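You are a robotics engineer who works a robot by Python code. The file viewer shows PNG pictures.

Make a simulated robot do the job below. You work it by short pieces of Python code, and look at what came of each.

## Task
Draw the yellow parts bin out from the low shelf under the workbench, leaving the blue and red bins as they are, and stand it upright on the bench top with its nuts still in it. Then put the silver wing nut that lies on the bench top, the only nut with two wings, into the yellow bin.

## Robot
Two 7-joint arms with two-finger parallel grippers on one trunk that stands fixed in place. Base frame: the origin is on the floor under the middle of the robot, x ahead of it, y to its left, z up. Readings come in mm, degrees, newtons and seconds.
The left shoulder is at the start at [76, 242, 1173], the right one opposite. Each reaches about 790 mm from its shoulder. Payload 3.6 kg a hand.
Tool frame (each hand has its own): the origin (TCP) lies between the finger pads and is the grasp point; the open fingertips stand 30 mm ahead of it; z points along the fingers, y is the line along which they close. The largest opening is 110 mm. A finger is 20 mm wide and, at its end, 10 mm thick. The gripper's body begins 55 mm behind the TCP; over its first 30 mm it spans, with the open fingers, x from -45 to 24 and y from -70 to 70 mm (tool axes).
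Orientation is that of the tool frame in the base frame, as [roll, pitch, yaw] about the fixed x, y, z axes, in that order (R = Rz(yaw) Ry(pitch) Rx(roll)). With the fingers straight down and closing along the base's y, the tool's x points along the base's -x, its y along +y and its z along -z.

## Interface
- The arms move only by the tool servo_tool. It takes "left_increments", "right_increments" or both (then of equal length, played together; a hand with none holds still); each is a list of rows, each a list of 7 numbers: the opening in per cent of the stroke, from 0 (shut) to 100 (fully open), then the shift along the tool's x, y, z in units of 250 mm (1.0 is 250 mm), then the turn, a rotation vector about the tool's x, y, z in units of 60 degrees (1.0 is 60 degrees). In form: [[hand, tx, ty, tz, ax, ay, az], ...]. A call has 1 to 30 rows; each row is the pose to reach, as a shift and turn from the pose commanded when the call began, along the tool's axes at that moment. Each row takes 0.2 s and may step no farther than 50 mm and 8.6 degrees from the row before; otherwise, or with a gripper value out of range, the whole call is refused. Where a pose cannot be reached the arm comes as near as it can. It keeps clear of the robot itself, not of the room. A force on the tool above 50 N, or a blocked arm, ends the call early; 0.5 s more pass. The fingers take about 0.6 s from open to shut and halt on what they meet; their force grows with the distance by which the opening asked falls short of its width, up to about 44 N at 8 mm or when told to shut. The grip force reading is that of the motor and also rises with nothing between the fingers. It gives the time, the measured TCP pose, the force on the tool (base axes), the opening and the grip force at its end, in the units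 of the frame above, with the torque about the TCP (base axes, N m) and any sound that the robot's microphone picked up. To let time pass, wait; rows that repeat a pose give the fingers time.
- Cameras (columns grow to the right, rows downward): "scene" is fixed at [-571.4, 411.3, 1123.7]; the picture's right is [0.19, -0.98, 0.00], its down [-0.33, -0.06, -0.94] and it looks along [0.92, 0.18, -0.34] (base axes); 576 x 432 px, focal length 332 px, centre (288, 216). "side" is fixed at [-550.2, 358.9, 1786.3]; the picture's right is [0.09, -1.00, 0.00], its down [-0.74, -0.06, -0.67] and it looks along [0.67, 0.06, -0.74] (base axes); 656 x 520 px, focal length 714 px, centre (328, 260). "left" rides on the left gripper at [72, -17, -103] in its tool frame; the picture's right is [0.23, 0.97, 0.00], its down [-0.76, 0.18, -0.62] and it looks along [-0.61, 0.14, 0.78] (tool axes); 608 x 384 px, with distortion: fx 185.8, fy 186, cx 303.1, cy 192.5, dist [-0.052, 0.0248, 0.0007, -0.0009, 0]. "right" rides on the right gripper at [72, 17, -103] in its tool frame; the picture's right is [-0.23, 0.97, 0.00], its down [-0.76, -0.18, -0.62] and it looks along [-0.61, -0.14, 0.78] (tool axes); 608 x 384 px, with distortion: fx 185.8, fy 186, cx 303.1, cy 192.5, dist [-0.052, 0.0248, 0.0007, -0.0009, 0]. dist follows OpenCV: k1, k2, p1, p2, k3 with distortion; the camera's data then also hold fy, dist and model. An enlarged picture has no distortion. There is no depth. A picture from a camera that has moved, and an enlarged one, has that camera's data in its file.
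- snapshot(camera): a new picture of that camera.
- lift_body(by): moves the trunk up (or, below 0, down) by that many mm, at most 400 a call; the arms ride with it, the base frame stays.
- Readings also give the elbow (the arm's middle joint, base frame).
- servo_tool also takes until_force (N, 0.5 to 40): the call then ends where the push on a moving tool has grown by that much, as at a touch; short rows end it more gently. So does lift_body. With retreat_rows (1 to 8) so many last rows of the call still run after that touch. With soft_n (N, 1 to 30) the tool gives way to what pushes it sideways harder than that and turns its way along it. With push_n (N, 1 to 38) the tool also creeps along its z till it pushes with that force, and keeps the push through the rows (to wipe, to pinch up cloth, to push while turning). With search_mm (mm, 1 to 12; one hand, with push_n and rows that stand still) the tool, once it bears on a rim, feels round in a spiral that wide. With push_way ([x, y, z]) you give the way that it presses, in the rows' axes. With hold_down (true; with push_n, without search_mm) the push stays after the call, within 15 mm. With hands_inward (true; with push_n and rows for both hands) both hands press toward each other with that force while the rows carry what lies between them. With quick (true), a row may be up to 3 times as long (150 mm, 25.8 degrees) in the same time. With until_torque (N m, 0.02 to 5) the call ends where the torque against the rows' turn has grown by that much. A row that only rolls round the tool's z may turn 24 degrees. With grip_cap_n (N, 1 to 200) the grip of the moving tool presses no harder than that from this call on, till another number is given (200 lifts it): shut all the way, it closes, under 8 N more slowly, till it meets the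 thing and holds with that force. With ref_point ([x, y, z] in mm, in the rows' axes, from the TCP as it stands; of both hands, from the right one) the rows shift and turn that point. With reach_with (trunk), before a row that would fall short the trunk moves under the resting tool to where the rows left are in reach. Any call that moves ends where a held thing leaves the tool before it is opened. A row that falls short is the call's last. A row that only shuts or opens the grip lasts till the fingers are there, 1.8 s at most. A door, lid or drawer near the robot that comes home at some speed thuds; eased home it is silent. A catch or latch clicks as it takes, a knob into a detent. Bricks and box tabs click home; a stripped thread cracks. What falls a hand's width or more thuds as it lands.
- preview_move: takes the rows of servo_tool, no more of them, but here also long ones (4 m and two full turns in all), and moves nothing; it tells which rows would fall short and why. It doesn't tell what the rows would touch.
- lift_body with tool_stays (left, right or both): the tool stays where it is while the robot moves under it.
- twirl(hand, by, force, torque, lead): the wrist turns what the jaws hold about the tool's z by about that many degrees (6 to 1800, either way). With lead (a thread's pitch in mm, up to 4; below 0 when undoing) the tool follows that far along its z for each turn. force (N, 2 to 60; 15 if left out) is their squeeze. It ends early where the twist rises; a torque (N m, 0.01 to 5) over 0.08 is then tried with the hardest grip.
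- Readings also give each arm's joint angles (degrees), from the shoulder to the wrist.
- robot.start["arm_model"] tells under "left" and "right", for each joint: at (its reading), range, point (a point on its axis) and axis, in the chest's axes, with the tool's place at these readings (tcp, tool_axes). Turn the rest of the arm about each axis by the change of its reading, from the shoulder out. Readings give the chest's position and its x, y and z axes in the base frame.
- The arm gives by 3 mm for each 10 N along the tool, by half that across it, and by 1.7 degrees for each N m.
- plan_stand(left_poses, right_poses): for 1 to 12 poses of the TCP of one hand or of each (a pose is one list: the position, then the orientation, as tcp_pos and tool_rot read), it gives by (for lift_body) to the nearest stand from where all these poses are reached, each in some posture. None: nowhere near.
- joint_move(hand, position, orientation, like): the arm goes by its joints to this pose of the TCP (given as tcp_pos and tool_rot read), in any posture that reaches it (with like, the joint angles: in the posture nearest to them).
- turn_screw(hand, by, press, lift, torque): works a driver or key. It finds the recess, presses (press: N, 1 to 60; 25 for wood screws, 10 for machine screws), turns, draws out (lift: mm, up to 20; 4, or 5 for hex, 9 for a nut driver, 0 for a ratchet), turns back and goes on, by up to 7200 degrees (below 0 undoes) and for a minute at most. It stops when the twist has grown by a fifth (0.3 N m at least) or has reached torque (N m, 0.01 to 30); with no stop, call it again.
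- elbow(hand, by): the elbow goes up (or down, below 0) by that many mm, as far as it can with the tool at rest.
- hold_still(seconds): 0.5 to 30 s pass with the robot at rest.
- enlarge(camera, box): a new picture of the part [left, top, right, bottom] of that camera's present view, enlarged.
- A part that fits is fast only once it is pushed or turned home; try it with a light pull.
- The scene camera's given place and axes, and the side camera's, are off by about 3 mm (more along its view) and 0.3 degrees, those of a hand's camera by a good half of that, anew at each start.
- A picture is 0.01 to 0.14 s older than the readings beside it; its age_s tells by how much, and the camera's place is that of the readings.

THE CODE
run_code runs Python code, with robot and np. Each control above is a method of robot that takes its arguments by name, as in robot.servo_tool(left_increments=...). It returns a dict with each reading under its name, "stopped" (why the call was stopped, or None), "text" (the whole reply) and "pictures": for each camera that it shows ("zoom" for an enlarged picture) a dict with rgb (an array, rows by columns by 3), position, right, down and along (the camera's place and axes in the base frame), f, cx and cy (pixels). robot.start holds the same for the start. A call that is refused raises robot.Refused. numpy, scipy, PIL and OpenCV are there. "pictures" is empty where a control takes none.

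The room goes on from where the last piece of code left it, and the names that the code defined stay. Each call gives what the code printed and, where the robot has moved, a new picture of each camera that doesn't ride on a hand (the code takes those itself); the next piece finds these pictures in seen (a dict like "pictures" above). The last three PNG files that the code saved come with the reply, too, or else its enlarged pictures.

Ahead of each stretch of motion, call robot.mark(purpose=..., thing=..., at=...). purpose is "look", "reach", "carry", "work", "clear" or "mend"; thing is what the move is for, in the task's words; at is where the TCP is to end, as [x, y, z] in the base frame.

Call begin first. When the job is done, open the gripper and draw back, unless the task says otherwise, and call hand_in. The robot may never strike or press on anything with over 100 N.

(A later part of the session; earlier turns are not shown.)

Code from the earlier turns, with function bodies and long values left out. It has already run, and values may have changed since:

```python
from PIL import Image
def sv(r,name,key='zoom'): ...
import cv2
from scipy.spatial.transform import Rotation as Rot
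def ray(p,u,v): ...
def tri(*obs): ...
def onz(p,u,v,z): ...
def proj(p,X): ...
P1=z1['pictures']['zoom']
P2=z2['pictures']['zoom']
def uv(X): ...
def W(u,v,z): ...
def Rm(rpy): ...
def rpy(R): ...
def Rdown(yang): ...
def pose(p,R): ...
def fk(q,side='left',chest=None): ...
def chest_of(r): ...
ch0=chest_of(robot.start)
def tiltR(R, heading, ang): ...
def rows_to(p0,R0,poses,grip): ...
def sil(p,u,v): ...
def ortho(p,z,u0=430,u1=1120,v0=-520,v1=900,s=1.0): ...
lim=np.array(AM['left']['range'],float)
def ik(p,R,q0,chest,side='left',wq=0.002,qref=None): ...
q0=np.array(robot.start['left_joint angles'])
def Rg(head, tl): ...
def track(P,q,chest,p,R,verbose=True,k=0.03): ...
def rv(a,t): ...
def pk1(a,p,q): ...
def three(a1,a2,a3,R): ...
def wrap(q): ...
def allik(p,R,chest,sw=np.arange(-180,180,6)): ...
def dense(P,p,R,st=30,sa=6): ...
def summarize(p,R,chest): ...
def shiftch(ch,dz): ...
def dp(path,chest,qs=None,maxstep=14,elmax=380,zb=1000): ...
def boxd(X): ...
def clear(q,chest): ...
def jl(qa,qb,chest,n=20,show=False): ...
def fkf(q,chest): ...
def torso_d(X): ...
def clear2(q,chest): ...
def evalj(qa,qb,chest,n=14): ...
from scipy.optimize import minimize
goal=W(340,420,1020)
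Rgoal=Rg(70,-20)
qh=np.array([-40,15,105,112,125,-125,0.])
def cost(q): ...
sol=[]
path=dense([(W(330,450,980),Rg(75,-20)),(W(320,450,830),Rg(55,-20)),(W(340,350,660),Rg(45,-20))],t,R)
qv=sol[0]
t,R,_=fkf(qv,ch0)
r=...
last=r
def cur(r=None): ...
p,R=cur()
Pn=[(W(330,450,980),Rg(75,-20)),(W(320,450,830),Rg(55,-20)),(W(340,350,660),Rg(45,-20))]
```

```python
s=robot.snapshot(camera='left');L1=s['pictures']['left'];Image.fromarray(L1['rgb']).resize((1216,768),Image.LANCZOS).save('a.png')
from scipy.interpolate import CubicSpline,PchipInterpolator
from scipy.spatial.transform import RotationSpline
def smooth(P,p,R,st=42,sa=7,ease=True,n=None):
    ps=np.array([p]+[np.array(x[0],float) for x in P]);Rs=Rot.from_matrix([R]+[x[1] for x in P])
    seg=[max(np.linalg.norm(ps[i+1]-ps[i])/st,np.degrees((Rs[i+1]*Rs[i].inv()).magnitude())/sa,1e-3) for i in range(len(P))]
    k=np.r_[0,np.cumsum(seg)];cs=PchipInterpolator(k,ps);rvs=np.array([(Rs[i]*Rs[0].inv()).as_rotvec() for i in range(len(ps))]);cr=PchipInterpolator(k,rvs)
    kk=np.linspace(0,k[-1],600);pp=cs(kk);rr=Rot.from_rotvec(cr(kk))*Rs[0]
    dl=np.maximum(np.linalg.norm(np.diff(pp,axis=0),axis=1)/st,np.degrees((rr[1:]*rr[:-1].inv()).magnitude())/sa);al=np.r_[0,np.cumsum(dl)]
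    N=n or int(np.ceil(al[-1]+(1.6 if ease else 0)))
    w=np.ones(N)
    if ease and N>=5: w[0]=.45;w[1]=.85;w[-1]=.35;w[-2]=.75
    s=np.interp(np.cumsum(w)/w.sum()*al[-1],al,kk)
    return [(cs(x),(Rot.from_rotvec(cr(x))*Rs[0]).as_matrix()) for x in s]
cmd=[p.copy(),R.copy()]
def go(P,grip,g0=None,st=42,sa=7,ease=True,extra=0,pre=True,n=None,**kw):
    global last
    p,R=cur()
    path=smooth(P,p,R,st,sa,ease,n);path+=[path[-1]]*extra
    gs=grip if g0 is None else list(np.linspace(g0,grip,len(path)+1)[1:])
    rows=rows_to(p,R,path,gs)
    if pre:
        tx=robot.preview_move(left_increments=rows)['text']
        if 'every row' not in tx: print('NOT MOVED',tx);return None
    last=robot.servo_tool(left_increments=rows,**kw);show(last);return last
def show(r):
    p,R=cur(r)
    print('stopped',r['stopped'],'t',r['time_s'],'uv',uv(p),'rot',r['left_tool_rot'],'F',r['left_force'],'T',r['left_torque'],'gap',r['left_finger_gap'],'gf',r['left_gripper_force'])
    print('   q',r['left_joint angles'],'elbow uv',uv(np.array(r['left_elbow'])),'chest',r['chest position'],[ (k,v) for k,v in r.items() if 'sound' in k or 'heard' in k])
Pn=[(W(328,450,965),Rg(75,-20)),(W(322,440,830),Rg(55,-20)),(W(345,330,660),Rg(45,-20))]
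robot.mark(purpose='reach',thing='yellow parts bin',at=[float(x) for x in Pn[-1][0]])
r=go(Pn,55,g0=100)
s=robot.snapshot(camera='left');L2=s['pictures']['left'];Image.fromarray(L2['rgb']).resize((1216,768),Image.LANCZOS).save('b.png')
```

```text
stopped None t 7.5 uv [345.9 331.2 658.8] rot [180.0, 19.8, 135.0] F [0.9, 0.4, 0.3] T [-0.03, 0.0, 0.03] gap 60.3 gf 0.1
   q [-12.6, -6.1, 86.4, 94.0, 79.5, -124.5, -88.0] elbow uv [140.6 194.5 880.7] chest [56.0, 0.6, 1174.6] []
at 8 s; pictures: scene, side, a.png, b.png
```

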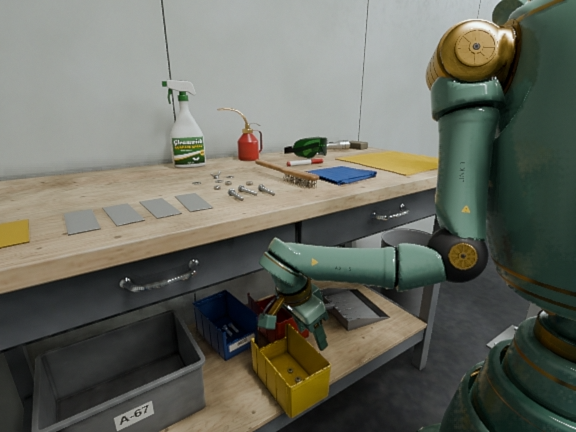

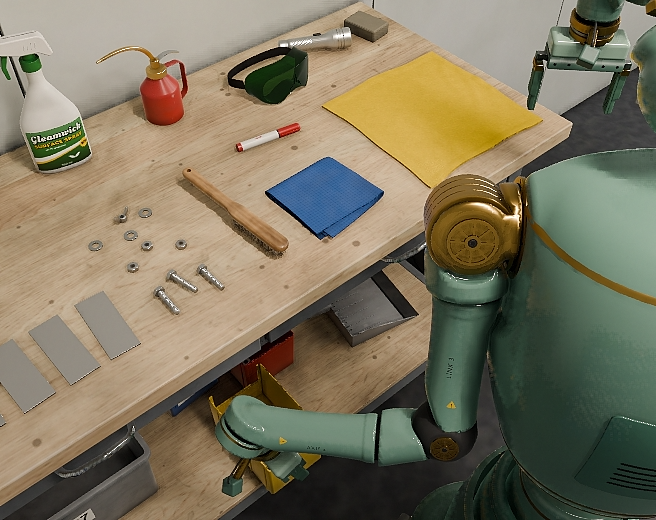

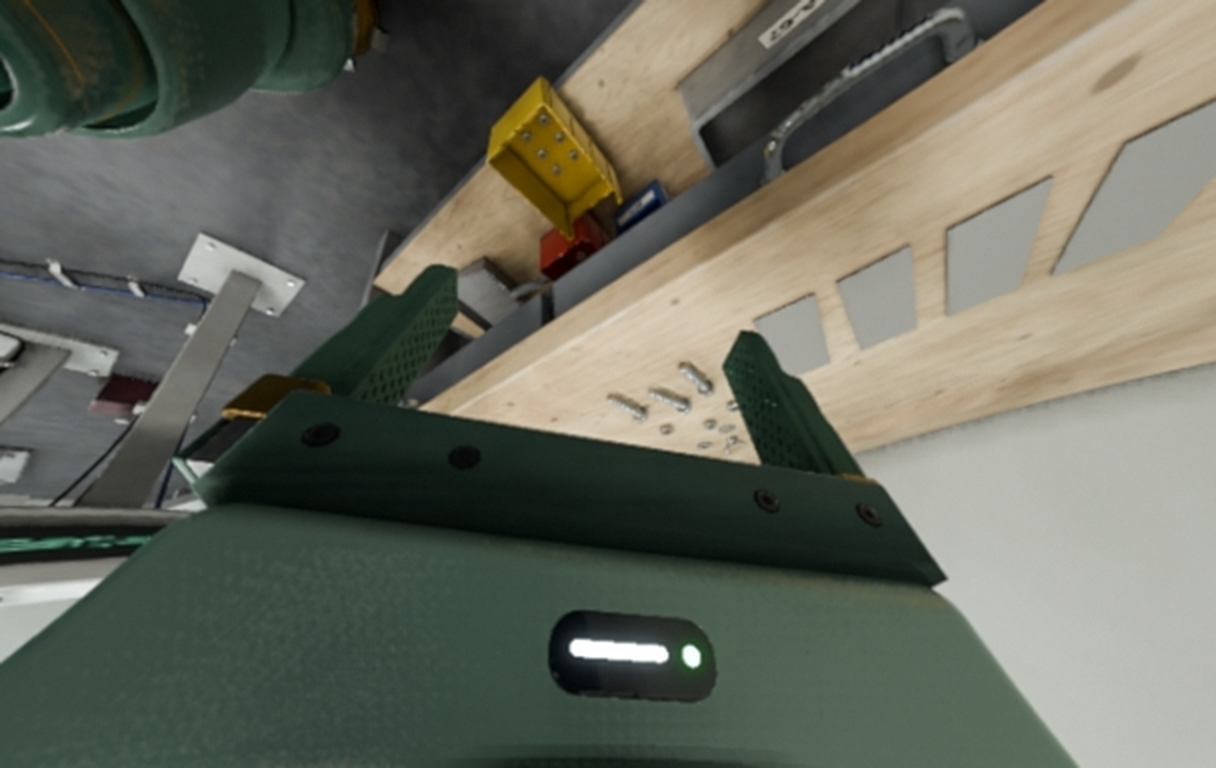

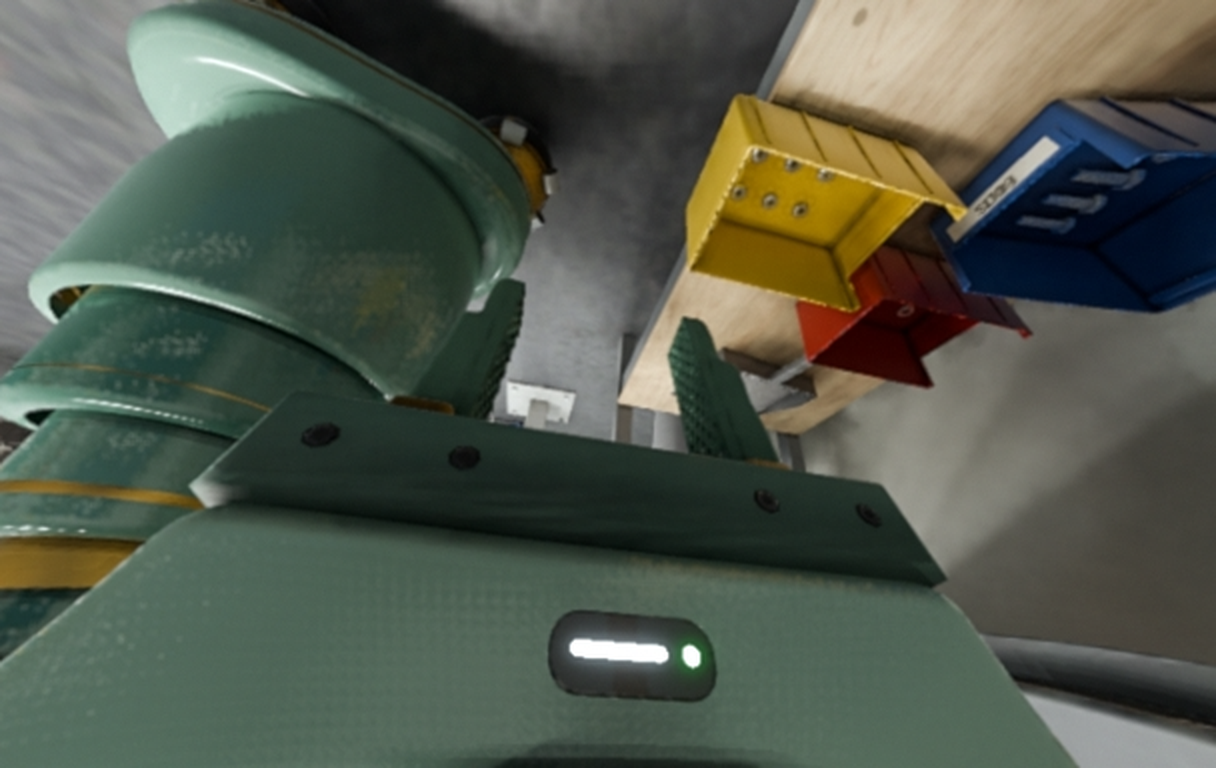

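```python
p,R=cur()
robot.mark(purpose='reach',thing='yellow parts bin',at=[float(p[0]),float(p[1]),float(p[2]-180)])
last=robot.lift_body(by=-180);show(last);print(last['right_tcp_pos'],last['right_force'],last['chest axes'],last['trunk travel left (down, up)'])
z=robot.enlarge(camera='left',box=[280,0,520,152]);sv(z,'a.png');L3=z['pictures']['zoom']
s=robot.snapshot(camera='left');L3f=s['pictures']['left'];Image.fromarray(L3f['rgb']).resize((1216,768),Image.LANCZOS).save('b.png')
```

```text
stopped None t 10.2 uv [345.4 332.1 479.4] rot [-179.9, 19.7, 135.0] F [-0.2, -0.3, -0.1] T [-0.01, -0.02, -0.04] gap 60.3 gf 0.0
   q [-40.4, 6.9, 50.0, 88.1, 99.8, -77.7, -97.9] elbow uv [131.3 291.5 826.5] chest [130.4, 0.1, 996.7] []
[434.6, 54.3, 948.0] [-0.1, -0.1, -0.2] [[0.9312, -0.0001, -0.3645], [0.0, 1.0, -0.0003], [0.3645, 0.0002, 0.9312]] [-110.0, 654.0]
at 10 s; pictures: scene, side, a.png, b.png
```

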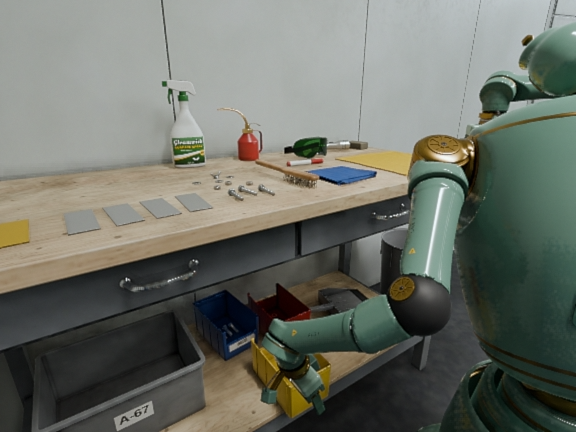

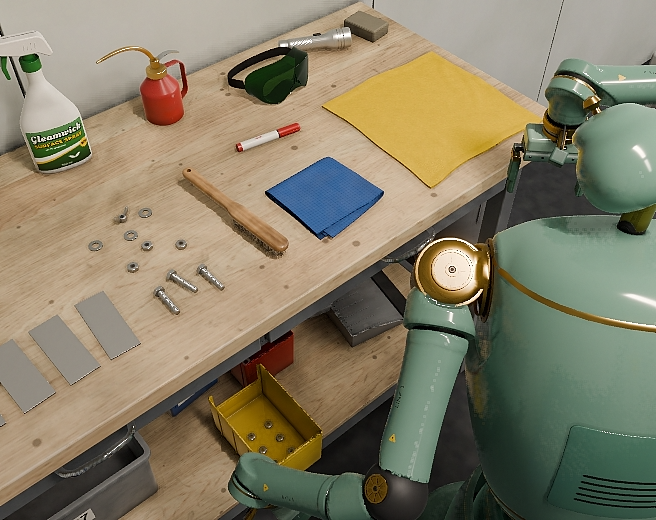

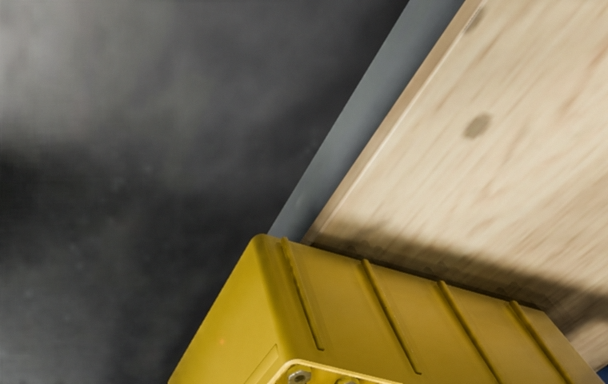

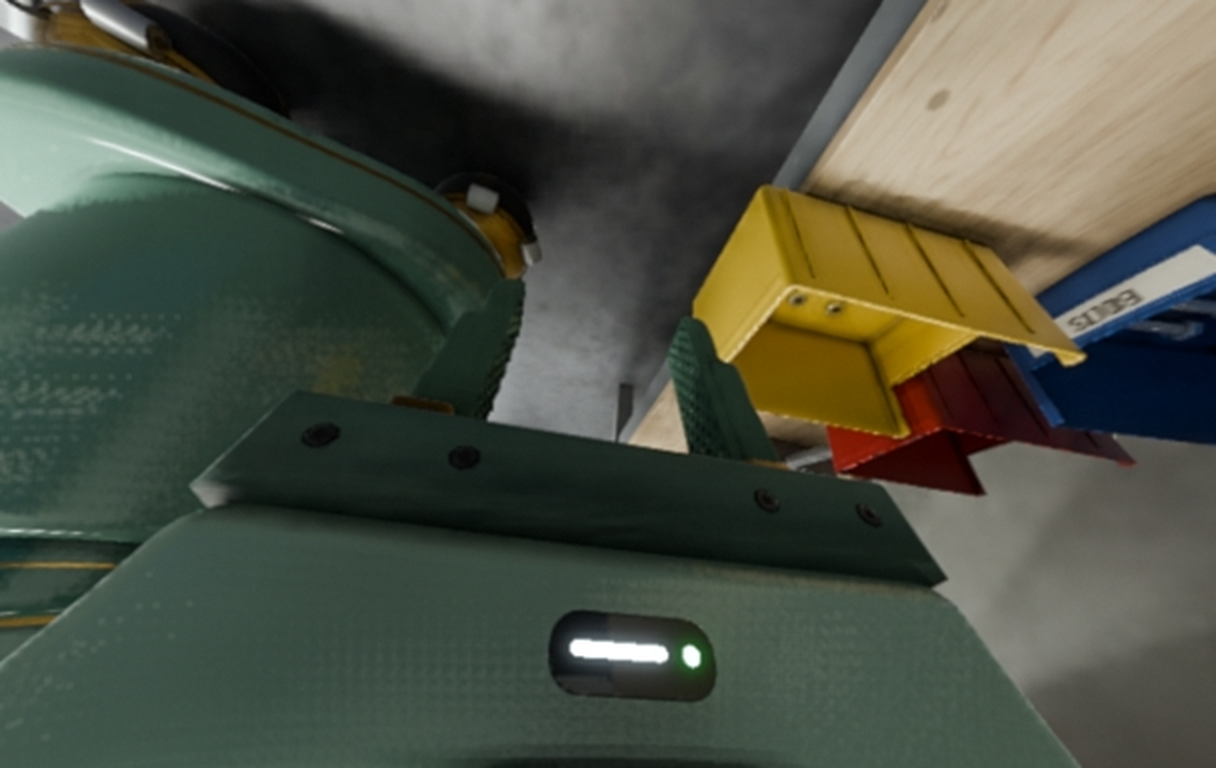

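```python
z=robot.enlarge(camera='left',box=[320,80,560,232]);L4=z['pictures']['zoom']
im=np.ascontiguousarray(L4['rgb']);im=cv2.resize(im,None,fx=2,fy=2,interpolation=cv2.INTER_CUBIC)
for c in [(468,293,367),(468,150,367),(699,150,367),(699,293,367),(468,293,246),(468,150,246),(699,293,246)]:
    x=proj(L4,W(*c))*2+0.5;cv2.circle(im,(int(x[0]),int(x[1])),4,(255,0,255),1);print(c,x/2)
Image.fromarray(im).save('a.png')
im=np.ascontiguousarray(L2['rgb'][30:180,320:520]);im=cv2.resize(im,None,fx=6,fy=6,interpolation=cv2.INTER_CUBIC)
for c in [(468,293,367),(468,150,367),(699,150,367),(699,293,367),(468,293,246),(468,150,246),(699,293,246)]:
    x=(proj(L2,W(*c))-[320,30])*6+2.5;cv2.circle(im,(int(x[0]),int(x[1])),4,(255,0,255),1)
Image.fromarray(im).save('b.png')
```

```text
(468, 293, 367) [197.7 168.6]
(468, 150, 367) [ 80.2 300.8]
(699, 150, 367) [335.2 347.9]
(699, 293, 367) [551.9 252.7]
(468, 293, 246) [162.   38.4]
(468, 150, 246) [ 72.7 187.4]
(699, 293, 246) [451.3 119. ]
at 10 s; pictures: a.png, b.png
```

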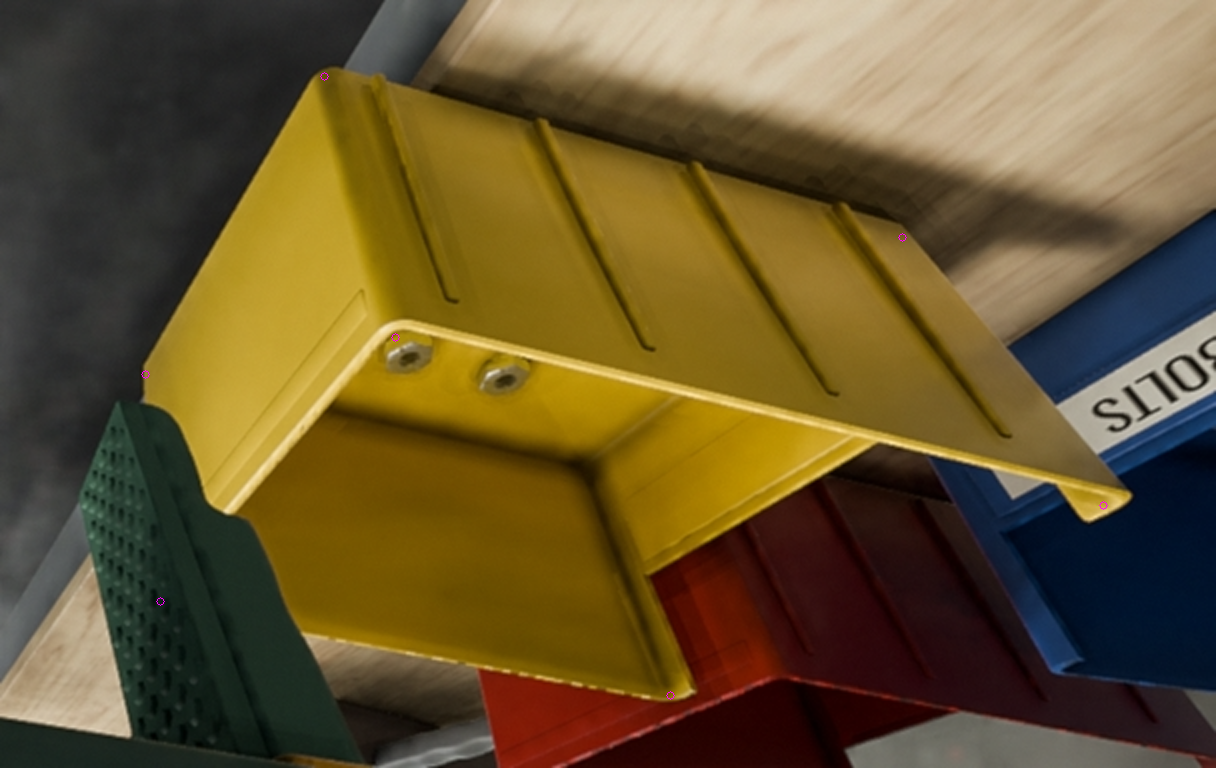

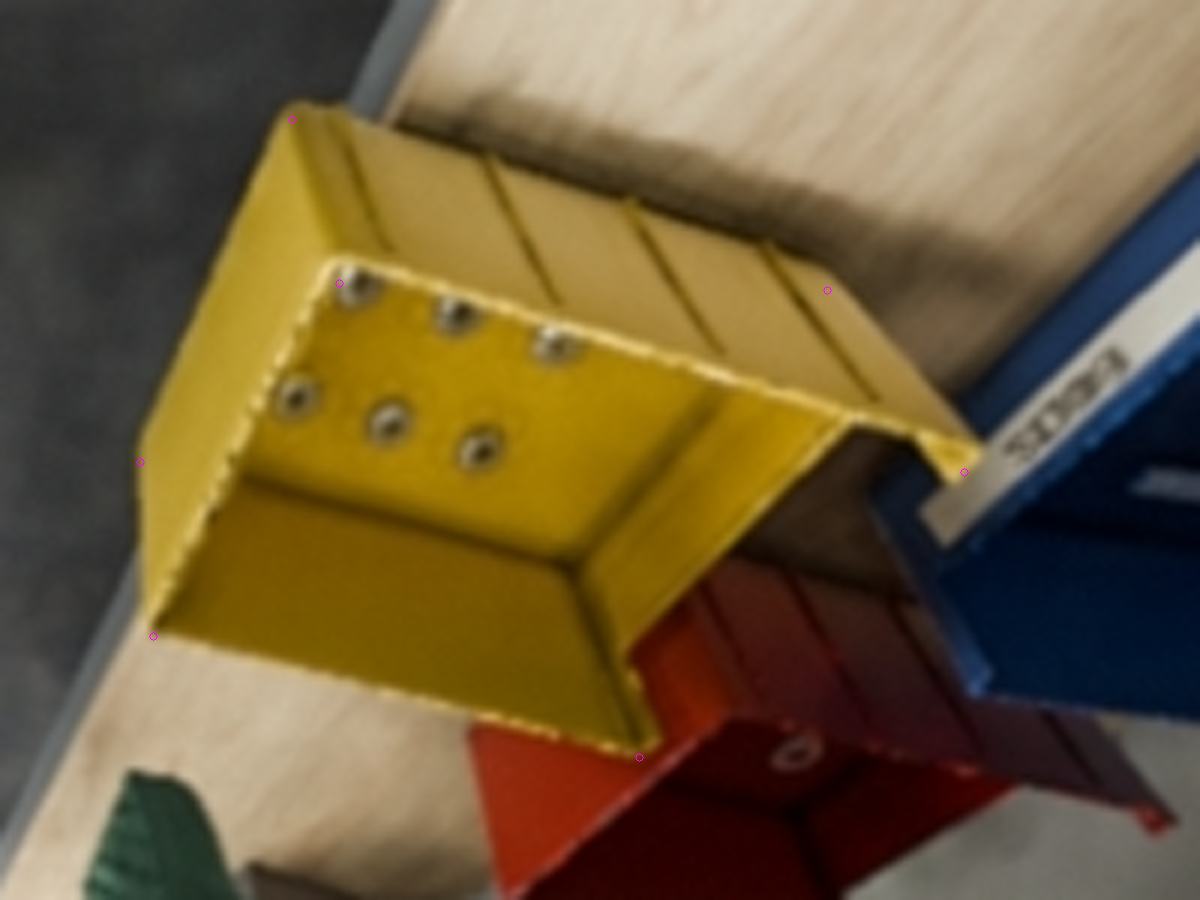

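```python
def l2(x,y): return (L2,(x-2.5)/6+320,(y-2.5)/6+30)
def l4(x,y): return (L4,(x-.5)/2,(y-.5)/2)
C={'nl':[(P1,328,401),(P2,343,316),l2(334,260),l4(390,324)],'nr':[(P1,487,279),(P2,452,256),l2(150,625)],'fr':[(P1,294,75),(P2,335,146),l2(648,750),l4(680,697)],'fl':[(P1,144,175),(P2,241,186),l4(1127,496)],'nlb':[(P1,337,471),(P2,346,399),l2(293,104),l4(328,69)]}
for k,o in C.items():
    X,e=tri(*o);print(k,uv(X),e, uv(tri(*o[2:])[0]) if len(o)==4 else '')
for k,z_ in(('nl',366),('nr',366),('fr',366),('fl',366)):
    print(k,[uv(onz(*o,z_))[:2] for o in C[k]])
```

```text
nl [464.8 296.6 368.4] [3.1, 2.0, 3.3, 1.5] [460.7 300.3 371.8]
nr [467.6 149.9 365. ] [3.0, 3.3, 3.7] 
fr [698.7 152.7 367.9] [1.8, 4.4, 2.3, 1.4] [693.6 158.3 371.9]
fl [700.4 292.1 366.6] [0.8, 5.2, 5.2] 
nlb [465.5 296.  252.8] [3.7, 4.5, 3.3, 2.4] [463.  300.3 256.4]
nl [array([469. , 294.8]), array([468.2, 293.1]), array([463.1, 298.3]), array([464.7, 295.7])]
nr [array([470.2, 150.6]), array([467. , 146.7]), array([464.4, 154.6])]
fr [array([701.5, 152.9]), array([697.7, 148.2]), array([699.8, 154.1]), array([705.3, 148.9])]
fl [array([701.7, 291.7]), array([699.2, 286.9]), array([701.5, 297.2])]
at 10 s; pictures: none, as the robot has not moved
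```

```python
RG=Rg(45,-20);G=W(468,226,347)
Pn=[(W(440,275,448),RG),(G-RG[:,2]*72,RG)]
robot.mark(purpose='reach',thing='yellow parts bin',at=[float(x) for x in Pn[-1][0]])
r=go(Pn,45,g0=55,st=35)
z=robot.enlarge(camera='left',box=[183,60,423,250]);L5=z['pictures']['zoom']
im=cv2.resize(np.ascontiguousarray(L5['rgb']),None,fx=2,fy=2,interpolation=cv2.INTER_CUBIC)
for c in [(463,298,370),(463,153,370),(463,226,370),(463,298,250),(463,153,250)]:
    x=proj(L5,W(*c))*2+0.5;cv2.circle(im,(int(x[0]),int(x[1])),4,(255,0,255),1)
Image.fromarray(im).save('a.png')
```

```text
stopped None t 12.1 uv [468.  250.2 414.4] rot [179.8, 20.0, 134.9] F [0.3, -1.0, -0.1] T [0.0, 0.03, -0.01] gap 54.2 gf 0.1
   q [-20.9, 18.5, 39.4, 77.3, 88.2, -73.6, -85.7] elbow uv [234.4 271.7 758.4] chest [131.5, 0.3, 995.8] []
at 12 s; pictures: scene, side, a.png
```

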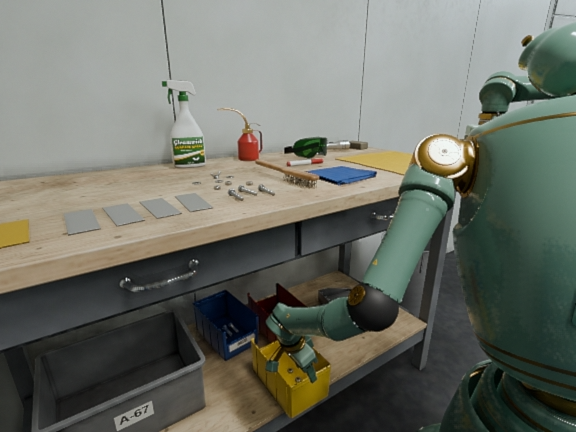

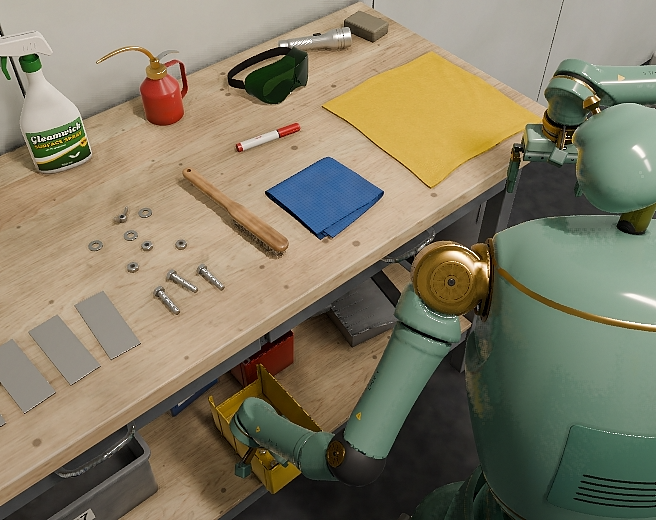

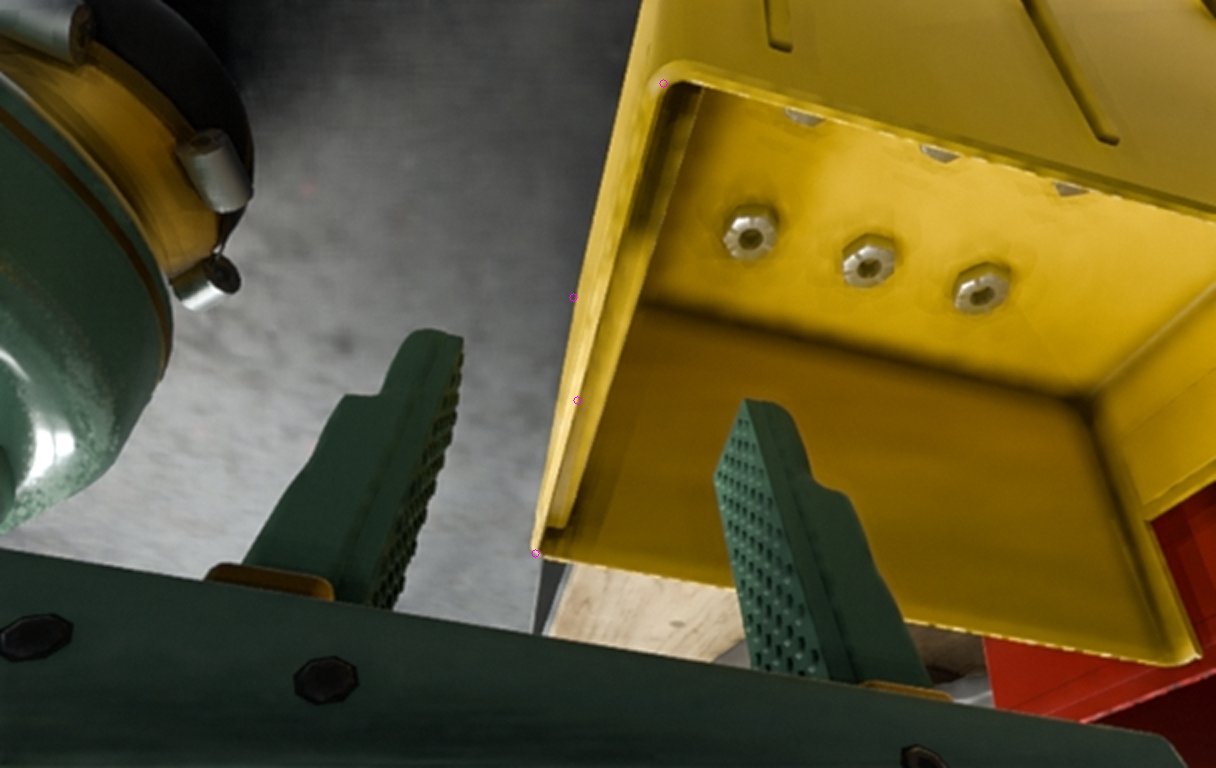

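```python
G=W(466.5,226,347)
robot.mark(purpose='reach',thing='yellow parts bin',at=[float(x) for x in G])
r=go([(G,RG)],36,g0=48,st=20)
if r and not r['stopped'] and np.linalg.norm(r['left_force'])<4:
    last=robot.servo_tool(left_increments=[[0,0,0,0,0,0,0]]);show(last)
s=robot.snapshot(camera='left');L6=s['pictures']['left'];Image.fromarray(L6['rgb']).resize((1216,768),Image.LANCZOS).save('a.png')
z=robot.enlarge(camera='scene',box=[220,300,380,420]);sv(z,'b.png')
```

```text
stopped None t 14.1 uv [466.5 227.  348.5] rot [-180.0, 20.3, 135.0] F [0.4, 0.2, 0.6] T [-0.01, 0.03, 0.0] gap 40.0 gf 0.1
   q [-9.6, 18.1, 35.4, 60.0, 84.2, -66.3, -96.6] elbow uv [265.2 236.5 728.4] chest [131.6, 0.3, 995.7] []
stopped None t 14.9 uv [466.7 227.1 348.8] rot [178.9, 20.2, 134.6] F [-0.8, -2.2, 1.4] T [0.42, -0.56, -0.06] gap 2.9 gf 44.5
   q [-9.9, 17.5, 35.8, 60.5, 84.0, -65.3, -97.6] elbow uv [261.3 235.7 727.4] chest [131.5, 0.1, 995.8] []
at 15 s; pictures: scene, side, a.png, b.png
```

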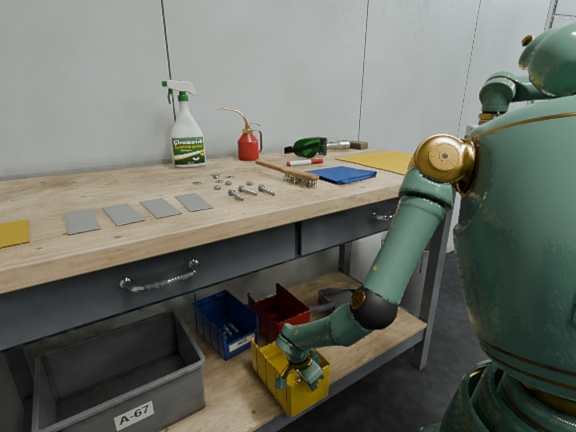

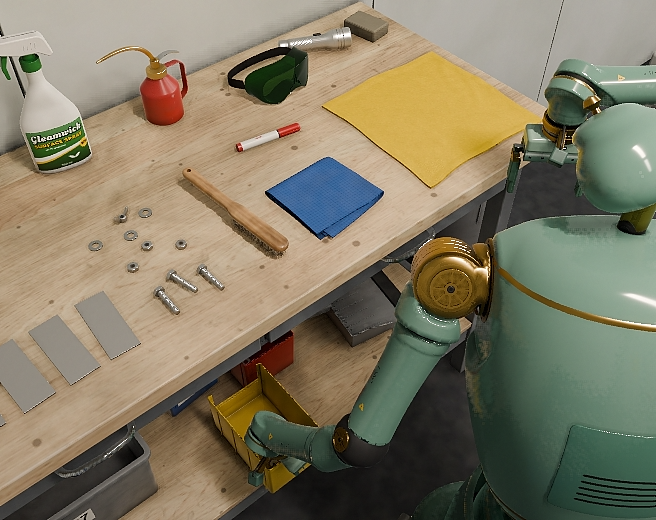

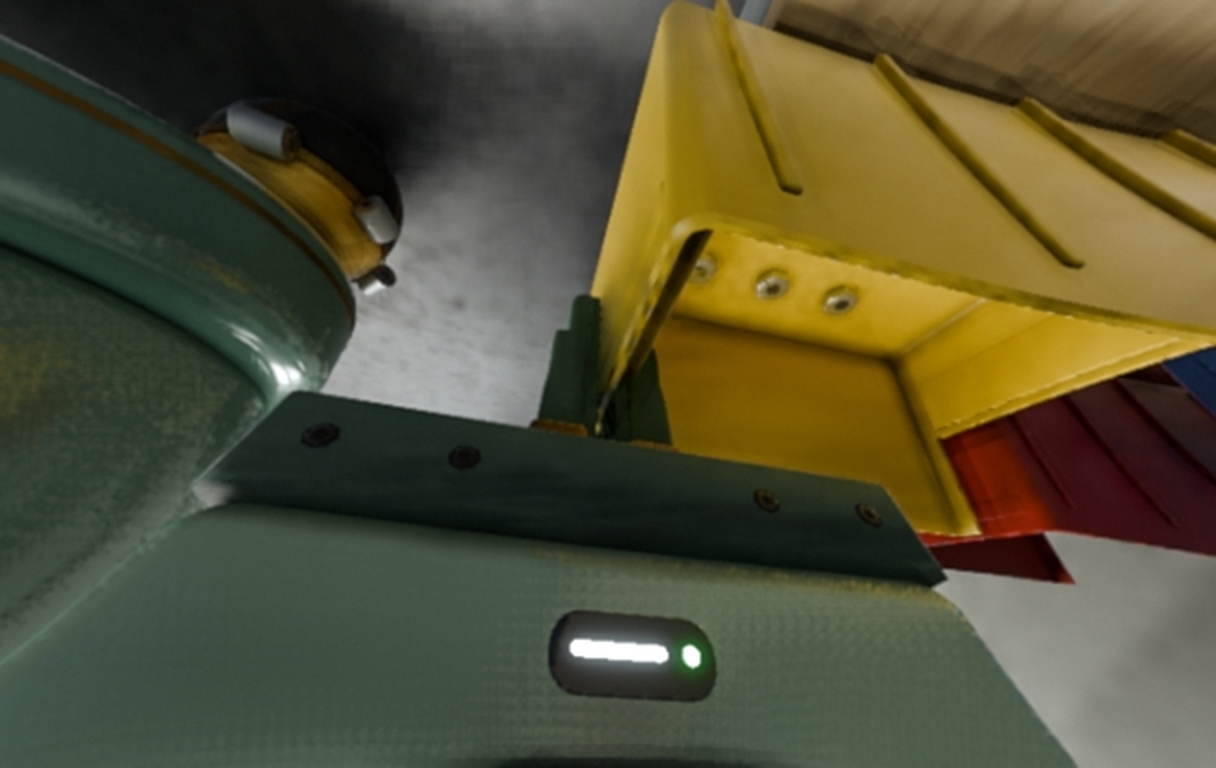

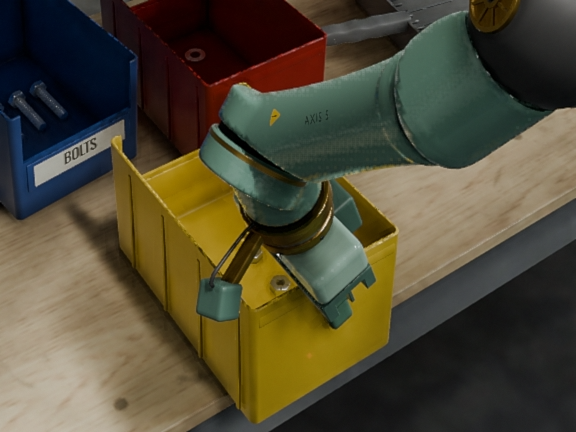

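```python
Pn=[(W(460,226,366),RG),(W(425,228,380),RG)]
robot.mark(purpose='carry',thing='yellow parts bin',at=[float(x) for x in Pn[-1][0]])
r=go(Pn,0,st=14)
s=robot.snapshot(camera='left');L7=s['pictures']['left'];Image.fromarray(L7['rgb']).resize((1216,768),Image.LANCZOS).save('a.png')
z=robot.enlarge(camera='scene',box=[220,300,380,420]);sv(z,'b.png');Pb=z['pictures']['zoom']
z=robot.enlarge(camera='side',box=[180,360,380,520]);sv(z,'c.png');Pc=z['pictures']['zoom']
```

```text
stopped None t 16.6 uv [425.5 226.8 378.6] rot [-178.5, 20.0, 135.6] F [-0.5, 0.4, -3.9] T [-0.32, 0.26, -0.02] gap 2.9 gf 43.9
   q [-19.2, 13.2, 36.5, 75.3, 83.3, -69.4, -88.9] elbow uv [214.2 253.4 744.3] chest [131.7, 0.5, 995.6] []
at 17 s; pictures: scene, side, a.png, b.png, c.png
```

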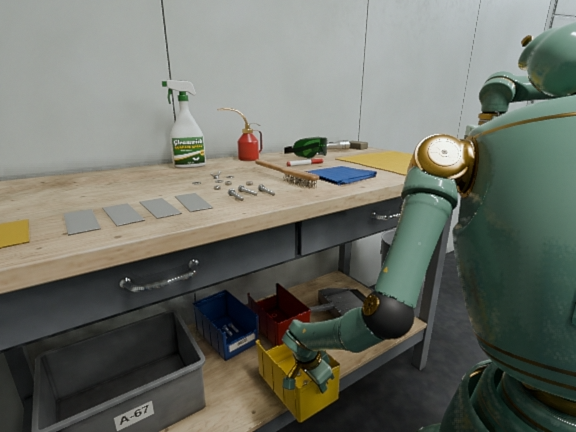

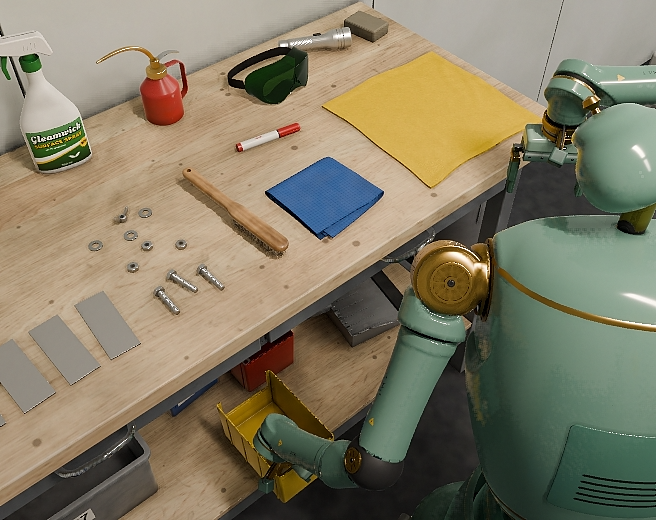

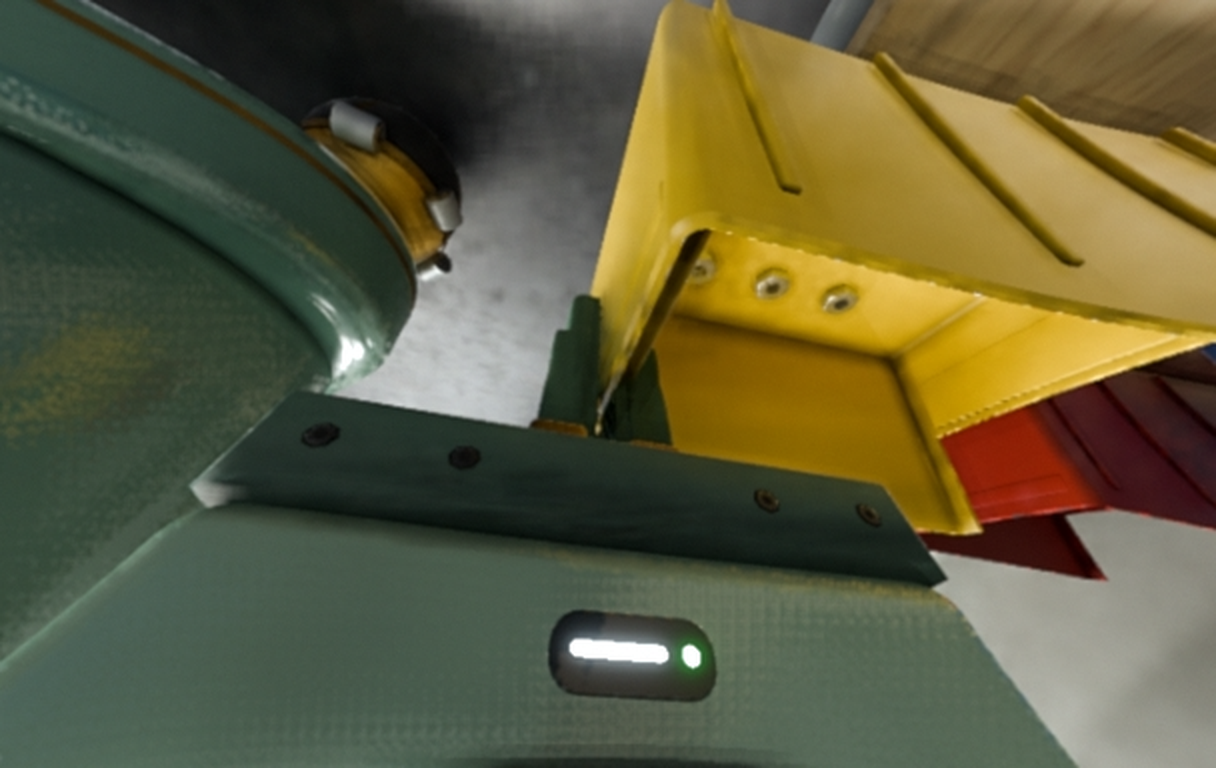

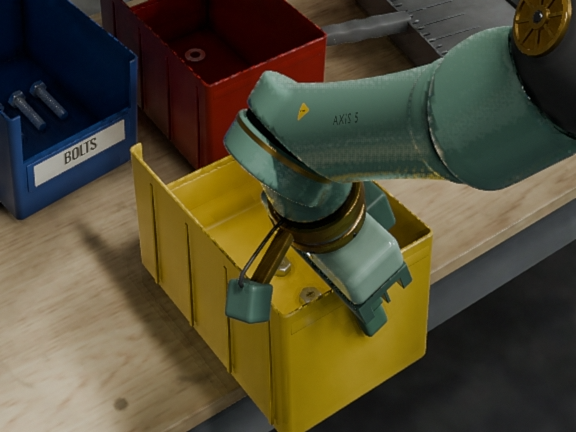

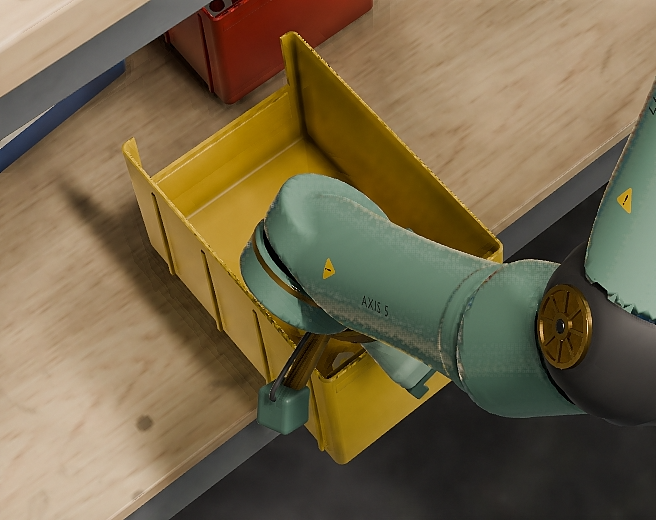

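```python
Rlev=Rm([178.9,20.2,134.6]);pg=W(466.7,227.1,348.8)
def Rb(h): return Rot.from_euler('z',h-45,degrees=True).as_matrix()@Rlev
binpts=np.array([Rlev.T@(W(u,v,z)-pg) for u in(461,702) for v in(148,303) for z in(250,371)])
Pn=[(W(360,262,402),Rb(55)),(W(325,360,435),Rb(95)),(W(325,480,490),Rb(135))]
p,R=cur();path=smooth(Pn,p,R,30,5.5)
for a,b in path[::2]+[path[-1]]:
    X=np.array([uv(x) for x in a+binpts@b.T]);print(uv(a),X.min(0),X.max(0))
rr=dp(path,chest_of(last),qs=np.array(last['left_joint angles']));print(rr[0],rr[1][-1][1],rr[1][-1][3])
robot.mark(purpose='carry',thing='yellow parts bin',at=[float(x) for x in Pn[-1][0]])
r=go(Pn,0,st=30,sa=5.5)
s=robot.snapshot(camera='left');L8=s['pictures']['left'];Image.fromarray(L8['rgb']).resize((1216,768),Image.LANCZOS).save('a.png')
```

```text
[413.9 232.  382.5] [402.9 152.7 275.4] [651.7 313.9 405.1]
[367.4 255.9 398.8] [350.9 176.8 299.3] [611.6 364.  421. ]
[342.  286.  411.8] [312.1 209.3 312.9] [590.5 434.  434.4]
[332.8 311.7 419.6] [290.2 240.1 320.8] [576.5 494.4 442.2]
[328.7 336.8 426.9] [275.  273.  328.1] [558.9 547.6 449.3]
[324.2 363.8 436.5] [261.3 310.1 337.7] [532.7 595.1 458.7]
[320.6 393.9 449.2] [250.8 352.1 350.4] [500.  637.5 471.4]
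[320.3 426.4 463.9] [246.  398.  365.1] [464.1 673.6 486.1]
[322.7 460.6 480.3] [246.6 446.7 381.5] [425.8 702.5 502.5]
[325. 480. 490.] [249.1 474.3 391.2] [404.1 715.3 512.2]
[325. 480. 490.] [249.1 474.3 391.2] [404.1 715.3 512.2]
14.055717791202516 [-44.3   5.2  55.2  71.3 106.7 -46.8 -48. ] 21.7156068189191
stopped None t 20.8 uv [324.1 477.5 492.8] rot [178.4, 20.9, -135.6] F [-0.6, -0.9, -4.1] T [-0.3, -0.29, 0.02] gap 2.9 gf 44.4
   q [-40.6, 2.3, 61.2, 71.8, 101.6, -51.2, -47.1] elbow uv [111.3 283.5 834.9] chest [129.4, -0.0, 1001.1] []
at 21 s; pictures: scene, side, a.png
```

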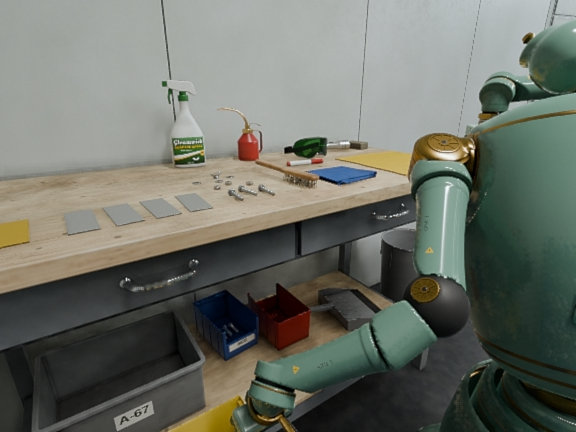

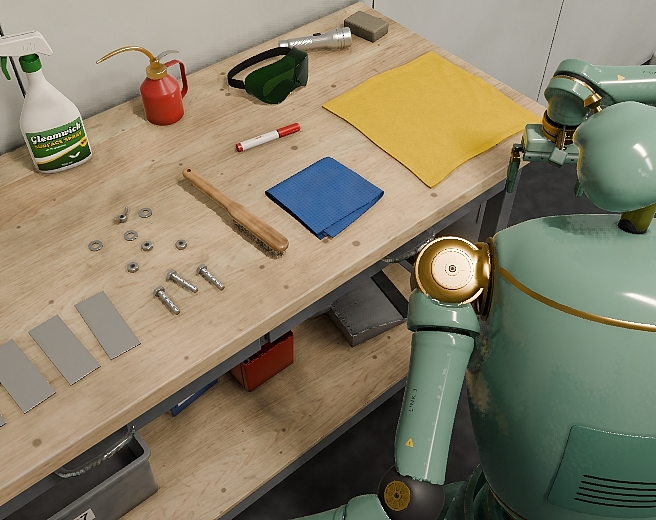

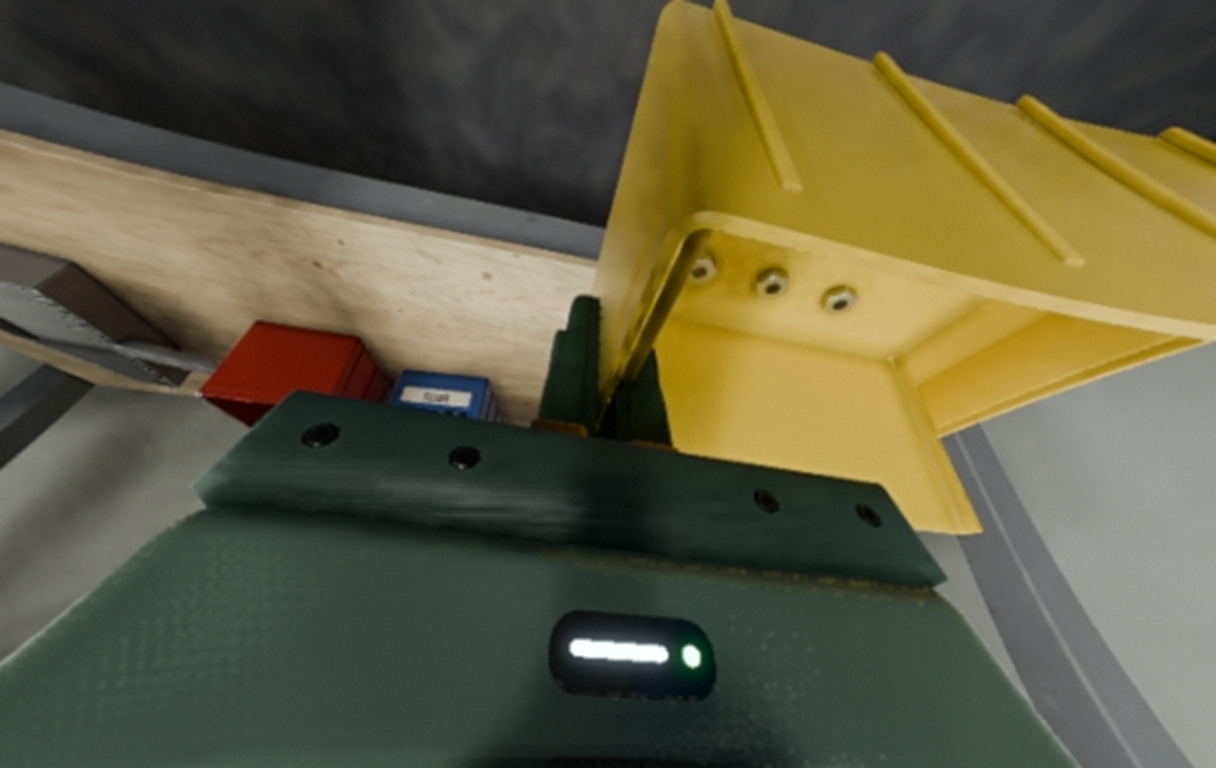

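```python
p,R=cur()
robot.mark(purpose='carry',thing='yellow parts bin',at=[float(p[0]),float(p[1]),float(p[2]+260)])
last=robot.lift_body(by=260);show(last);print(last['right_tcp_pos'],last['chest axes'])
s=robot.snapshot(camera='left');L8=s['pictures']['left'];Image.fromarray(L8['rgb']).resize((1216,768),Image.LANCZOS).save('a.png')
p,R=cur()
Pn=[(W(325,505,900),Rb(135)),(W(335,505,1040),Rb(135)),(W(420,495,1078),Rb(135)),(W(620,465,1072),Rb(135)),(W(755,448,1050),Rb(135))]
path=smooth(Pn,p,R,36,5.5);print(len(path))
for a,b in path[::2]+[path[-1]]:
    X=np.array([uv(x) for x in a+binpts@b.T]);print(uv(a),X.min(0),X.max(0))
rr=dp(path,chest_of(last),qs=np.array(last['left_joint angles']));print(rr[0],rr[1][-1][1],min(x[3] for x in rr[1]))
print(robot.preview_move(left_increments=rows_to(p,R,path+[(W(755,448,1000),Rb(135))],0))['text'])
```

```text
stopped None t 24.4 uv [324.2 477.4 751.3] rot [178.7, 20.2, -135.4] F [0.0, 0.0, -4.5] T [-0.31, -0.28, -0.02] gap 2.9 gf 44.0
   q [-62.8, 9.9, 43.9, 87.2, 83.6, -36.0, -18.3] elbow uv [  63.6  381.4 1121.6] chest [32.2, 0.4, 1259.0] []
[436.3, 53.7, 1204.9] [[0.9959, -0.0001, -0.0905], [0.0, 1.0, -0.0005], [0.0905, 0.0005, 0.9959]]
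22
[323.8 481.7 766.8] [247.6 475.8 668. ] [402.9 717.3 789.7]
[323.1 496.6 831.2] [247.1 490.8 732.4] [402.2 732.  853.7]
[325.1 505.1 902.2] [249.2 499.4 803.4] [404.2 740.4 924.4]
[328.2 506.  973.6] [252.3 500.3 874.8] [407.3 741.3 995.8]
[ 336.9  504.9 1044.3] [261.  499.2 945.5] [ 416.   740.2 1066.5]
[ 399.5  497.6 1075.6] [323.6 491.9 976.8] [ 478.6  732.9 1097.8]
[ 470.1  487.9 1077.5] [394.2 482.2 978.7] [ 549.2  723.2 1099.7]
[ 540.8  476.8 1075.6] [464.9 471.1 976.8] [ 619.9  712.1 1097.8]
[ 611.4  466.2 1072.4] [535.5 460.5 973.6] [ 690.5  701.5 1094.6]
[ 681.9  456.8 1064.8] [606.  451.1 966. ] [ 761.   692.1 1087. ]
[ 742.8  449.4 1052.6] [666.9 443.7 953.8] [ 821.9  684.7 1074.8]
[ 755.  448. 1050.] [679.1 442.3 951.2] [ 834.1  683.3 1072.2]
352.5113627688862 [-25.9  74.7  57.2  46.9  94.1 -93.9  16.7] 19.22695751423143
every row is in reach
at 24 s; pictures: scene, side, a.png
```

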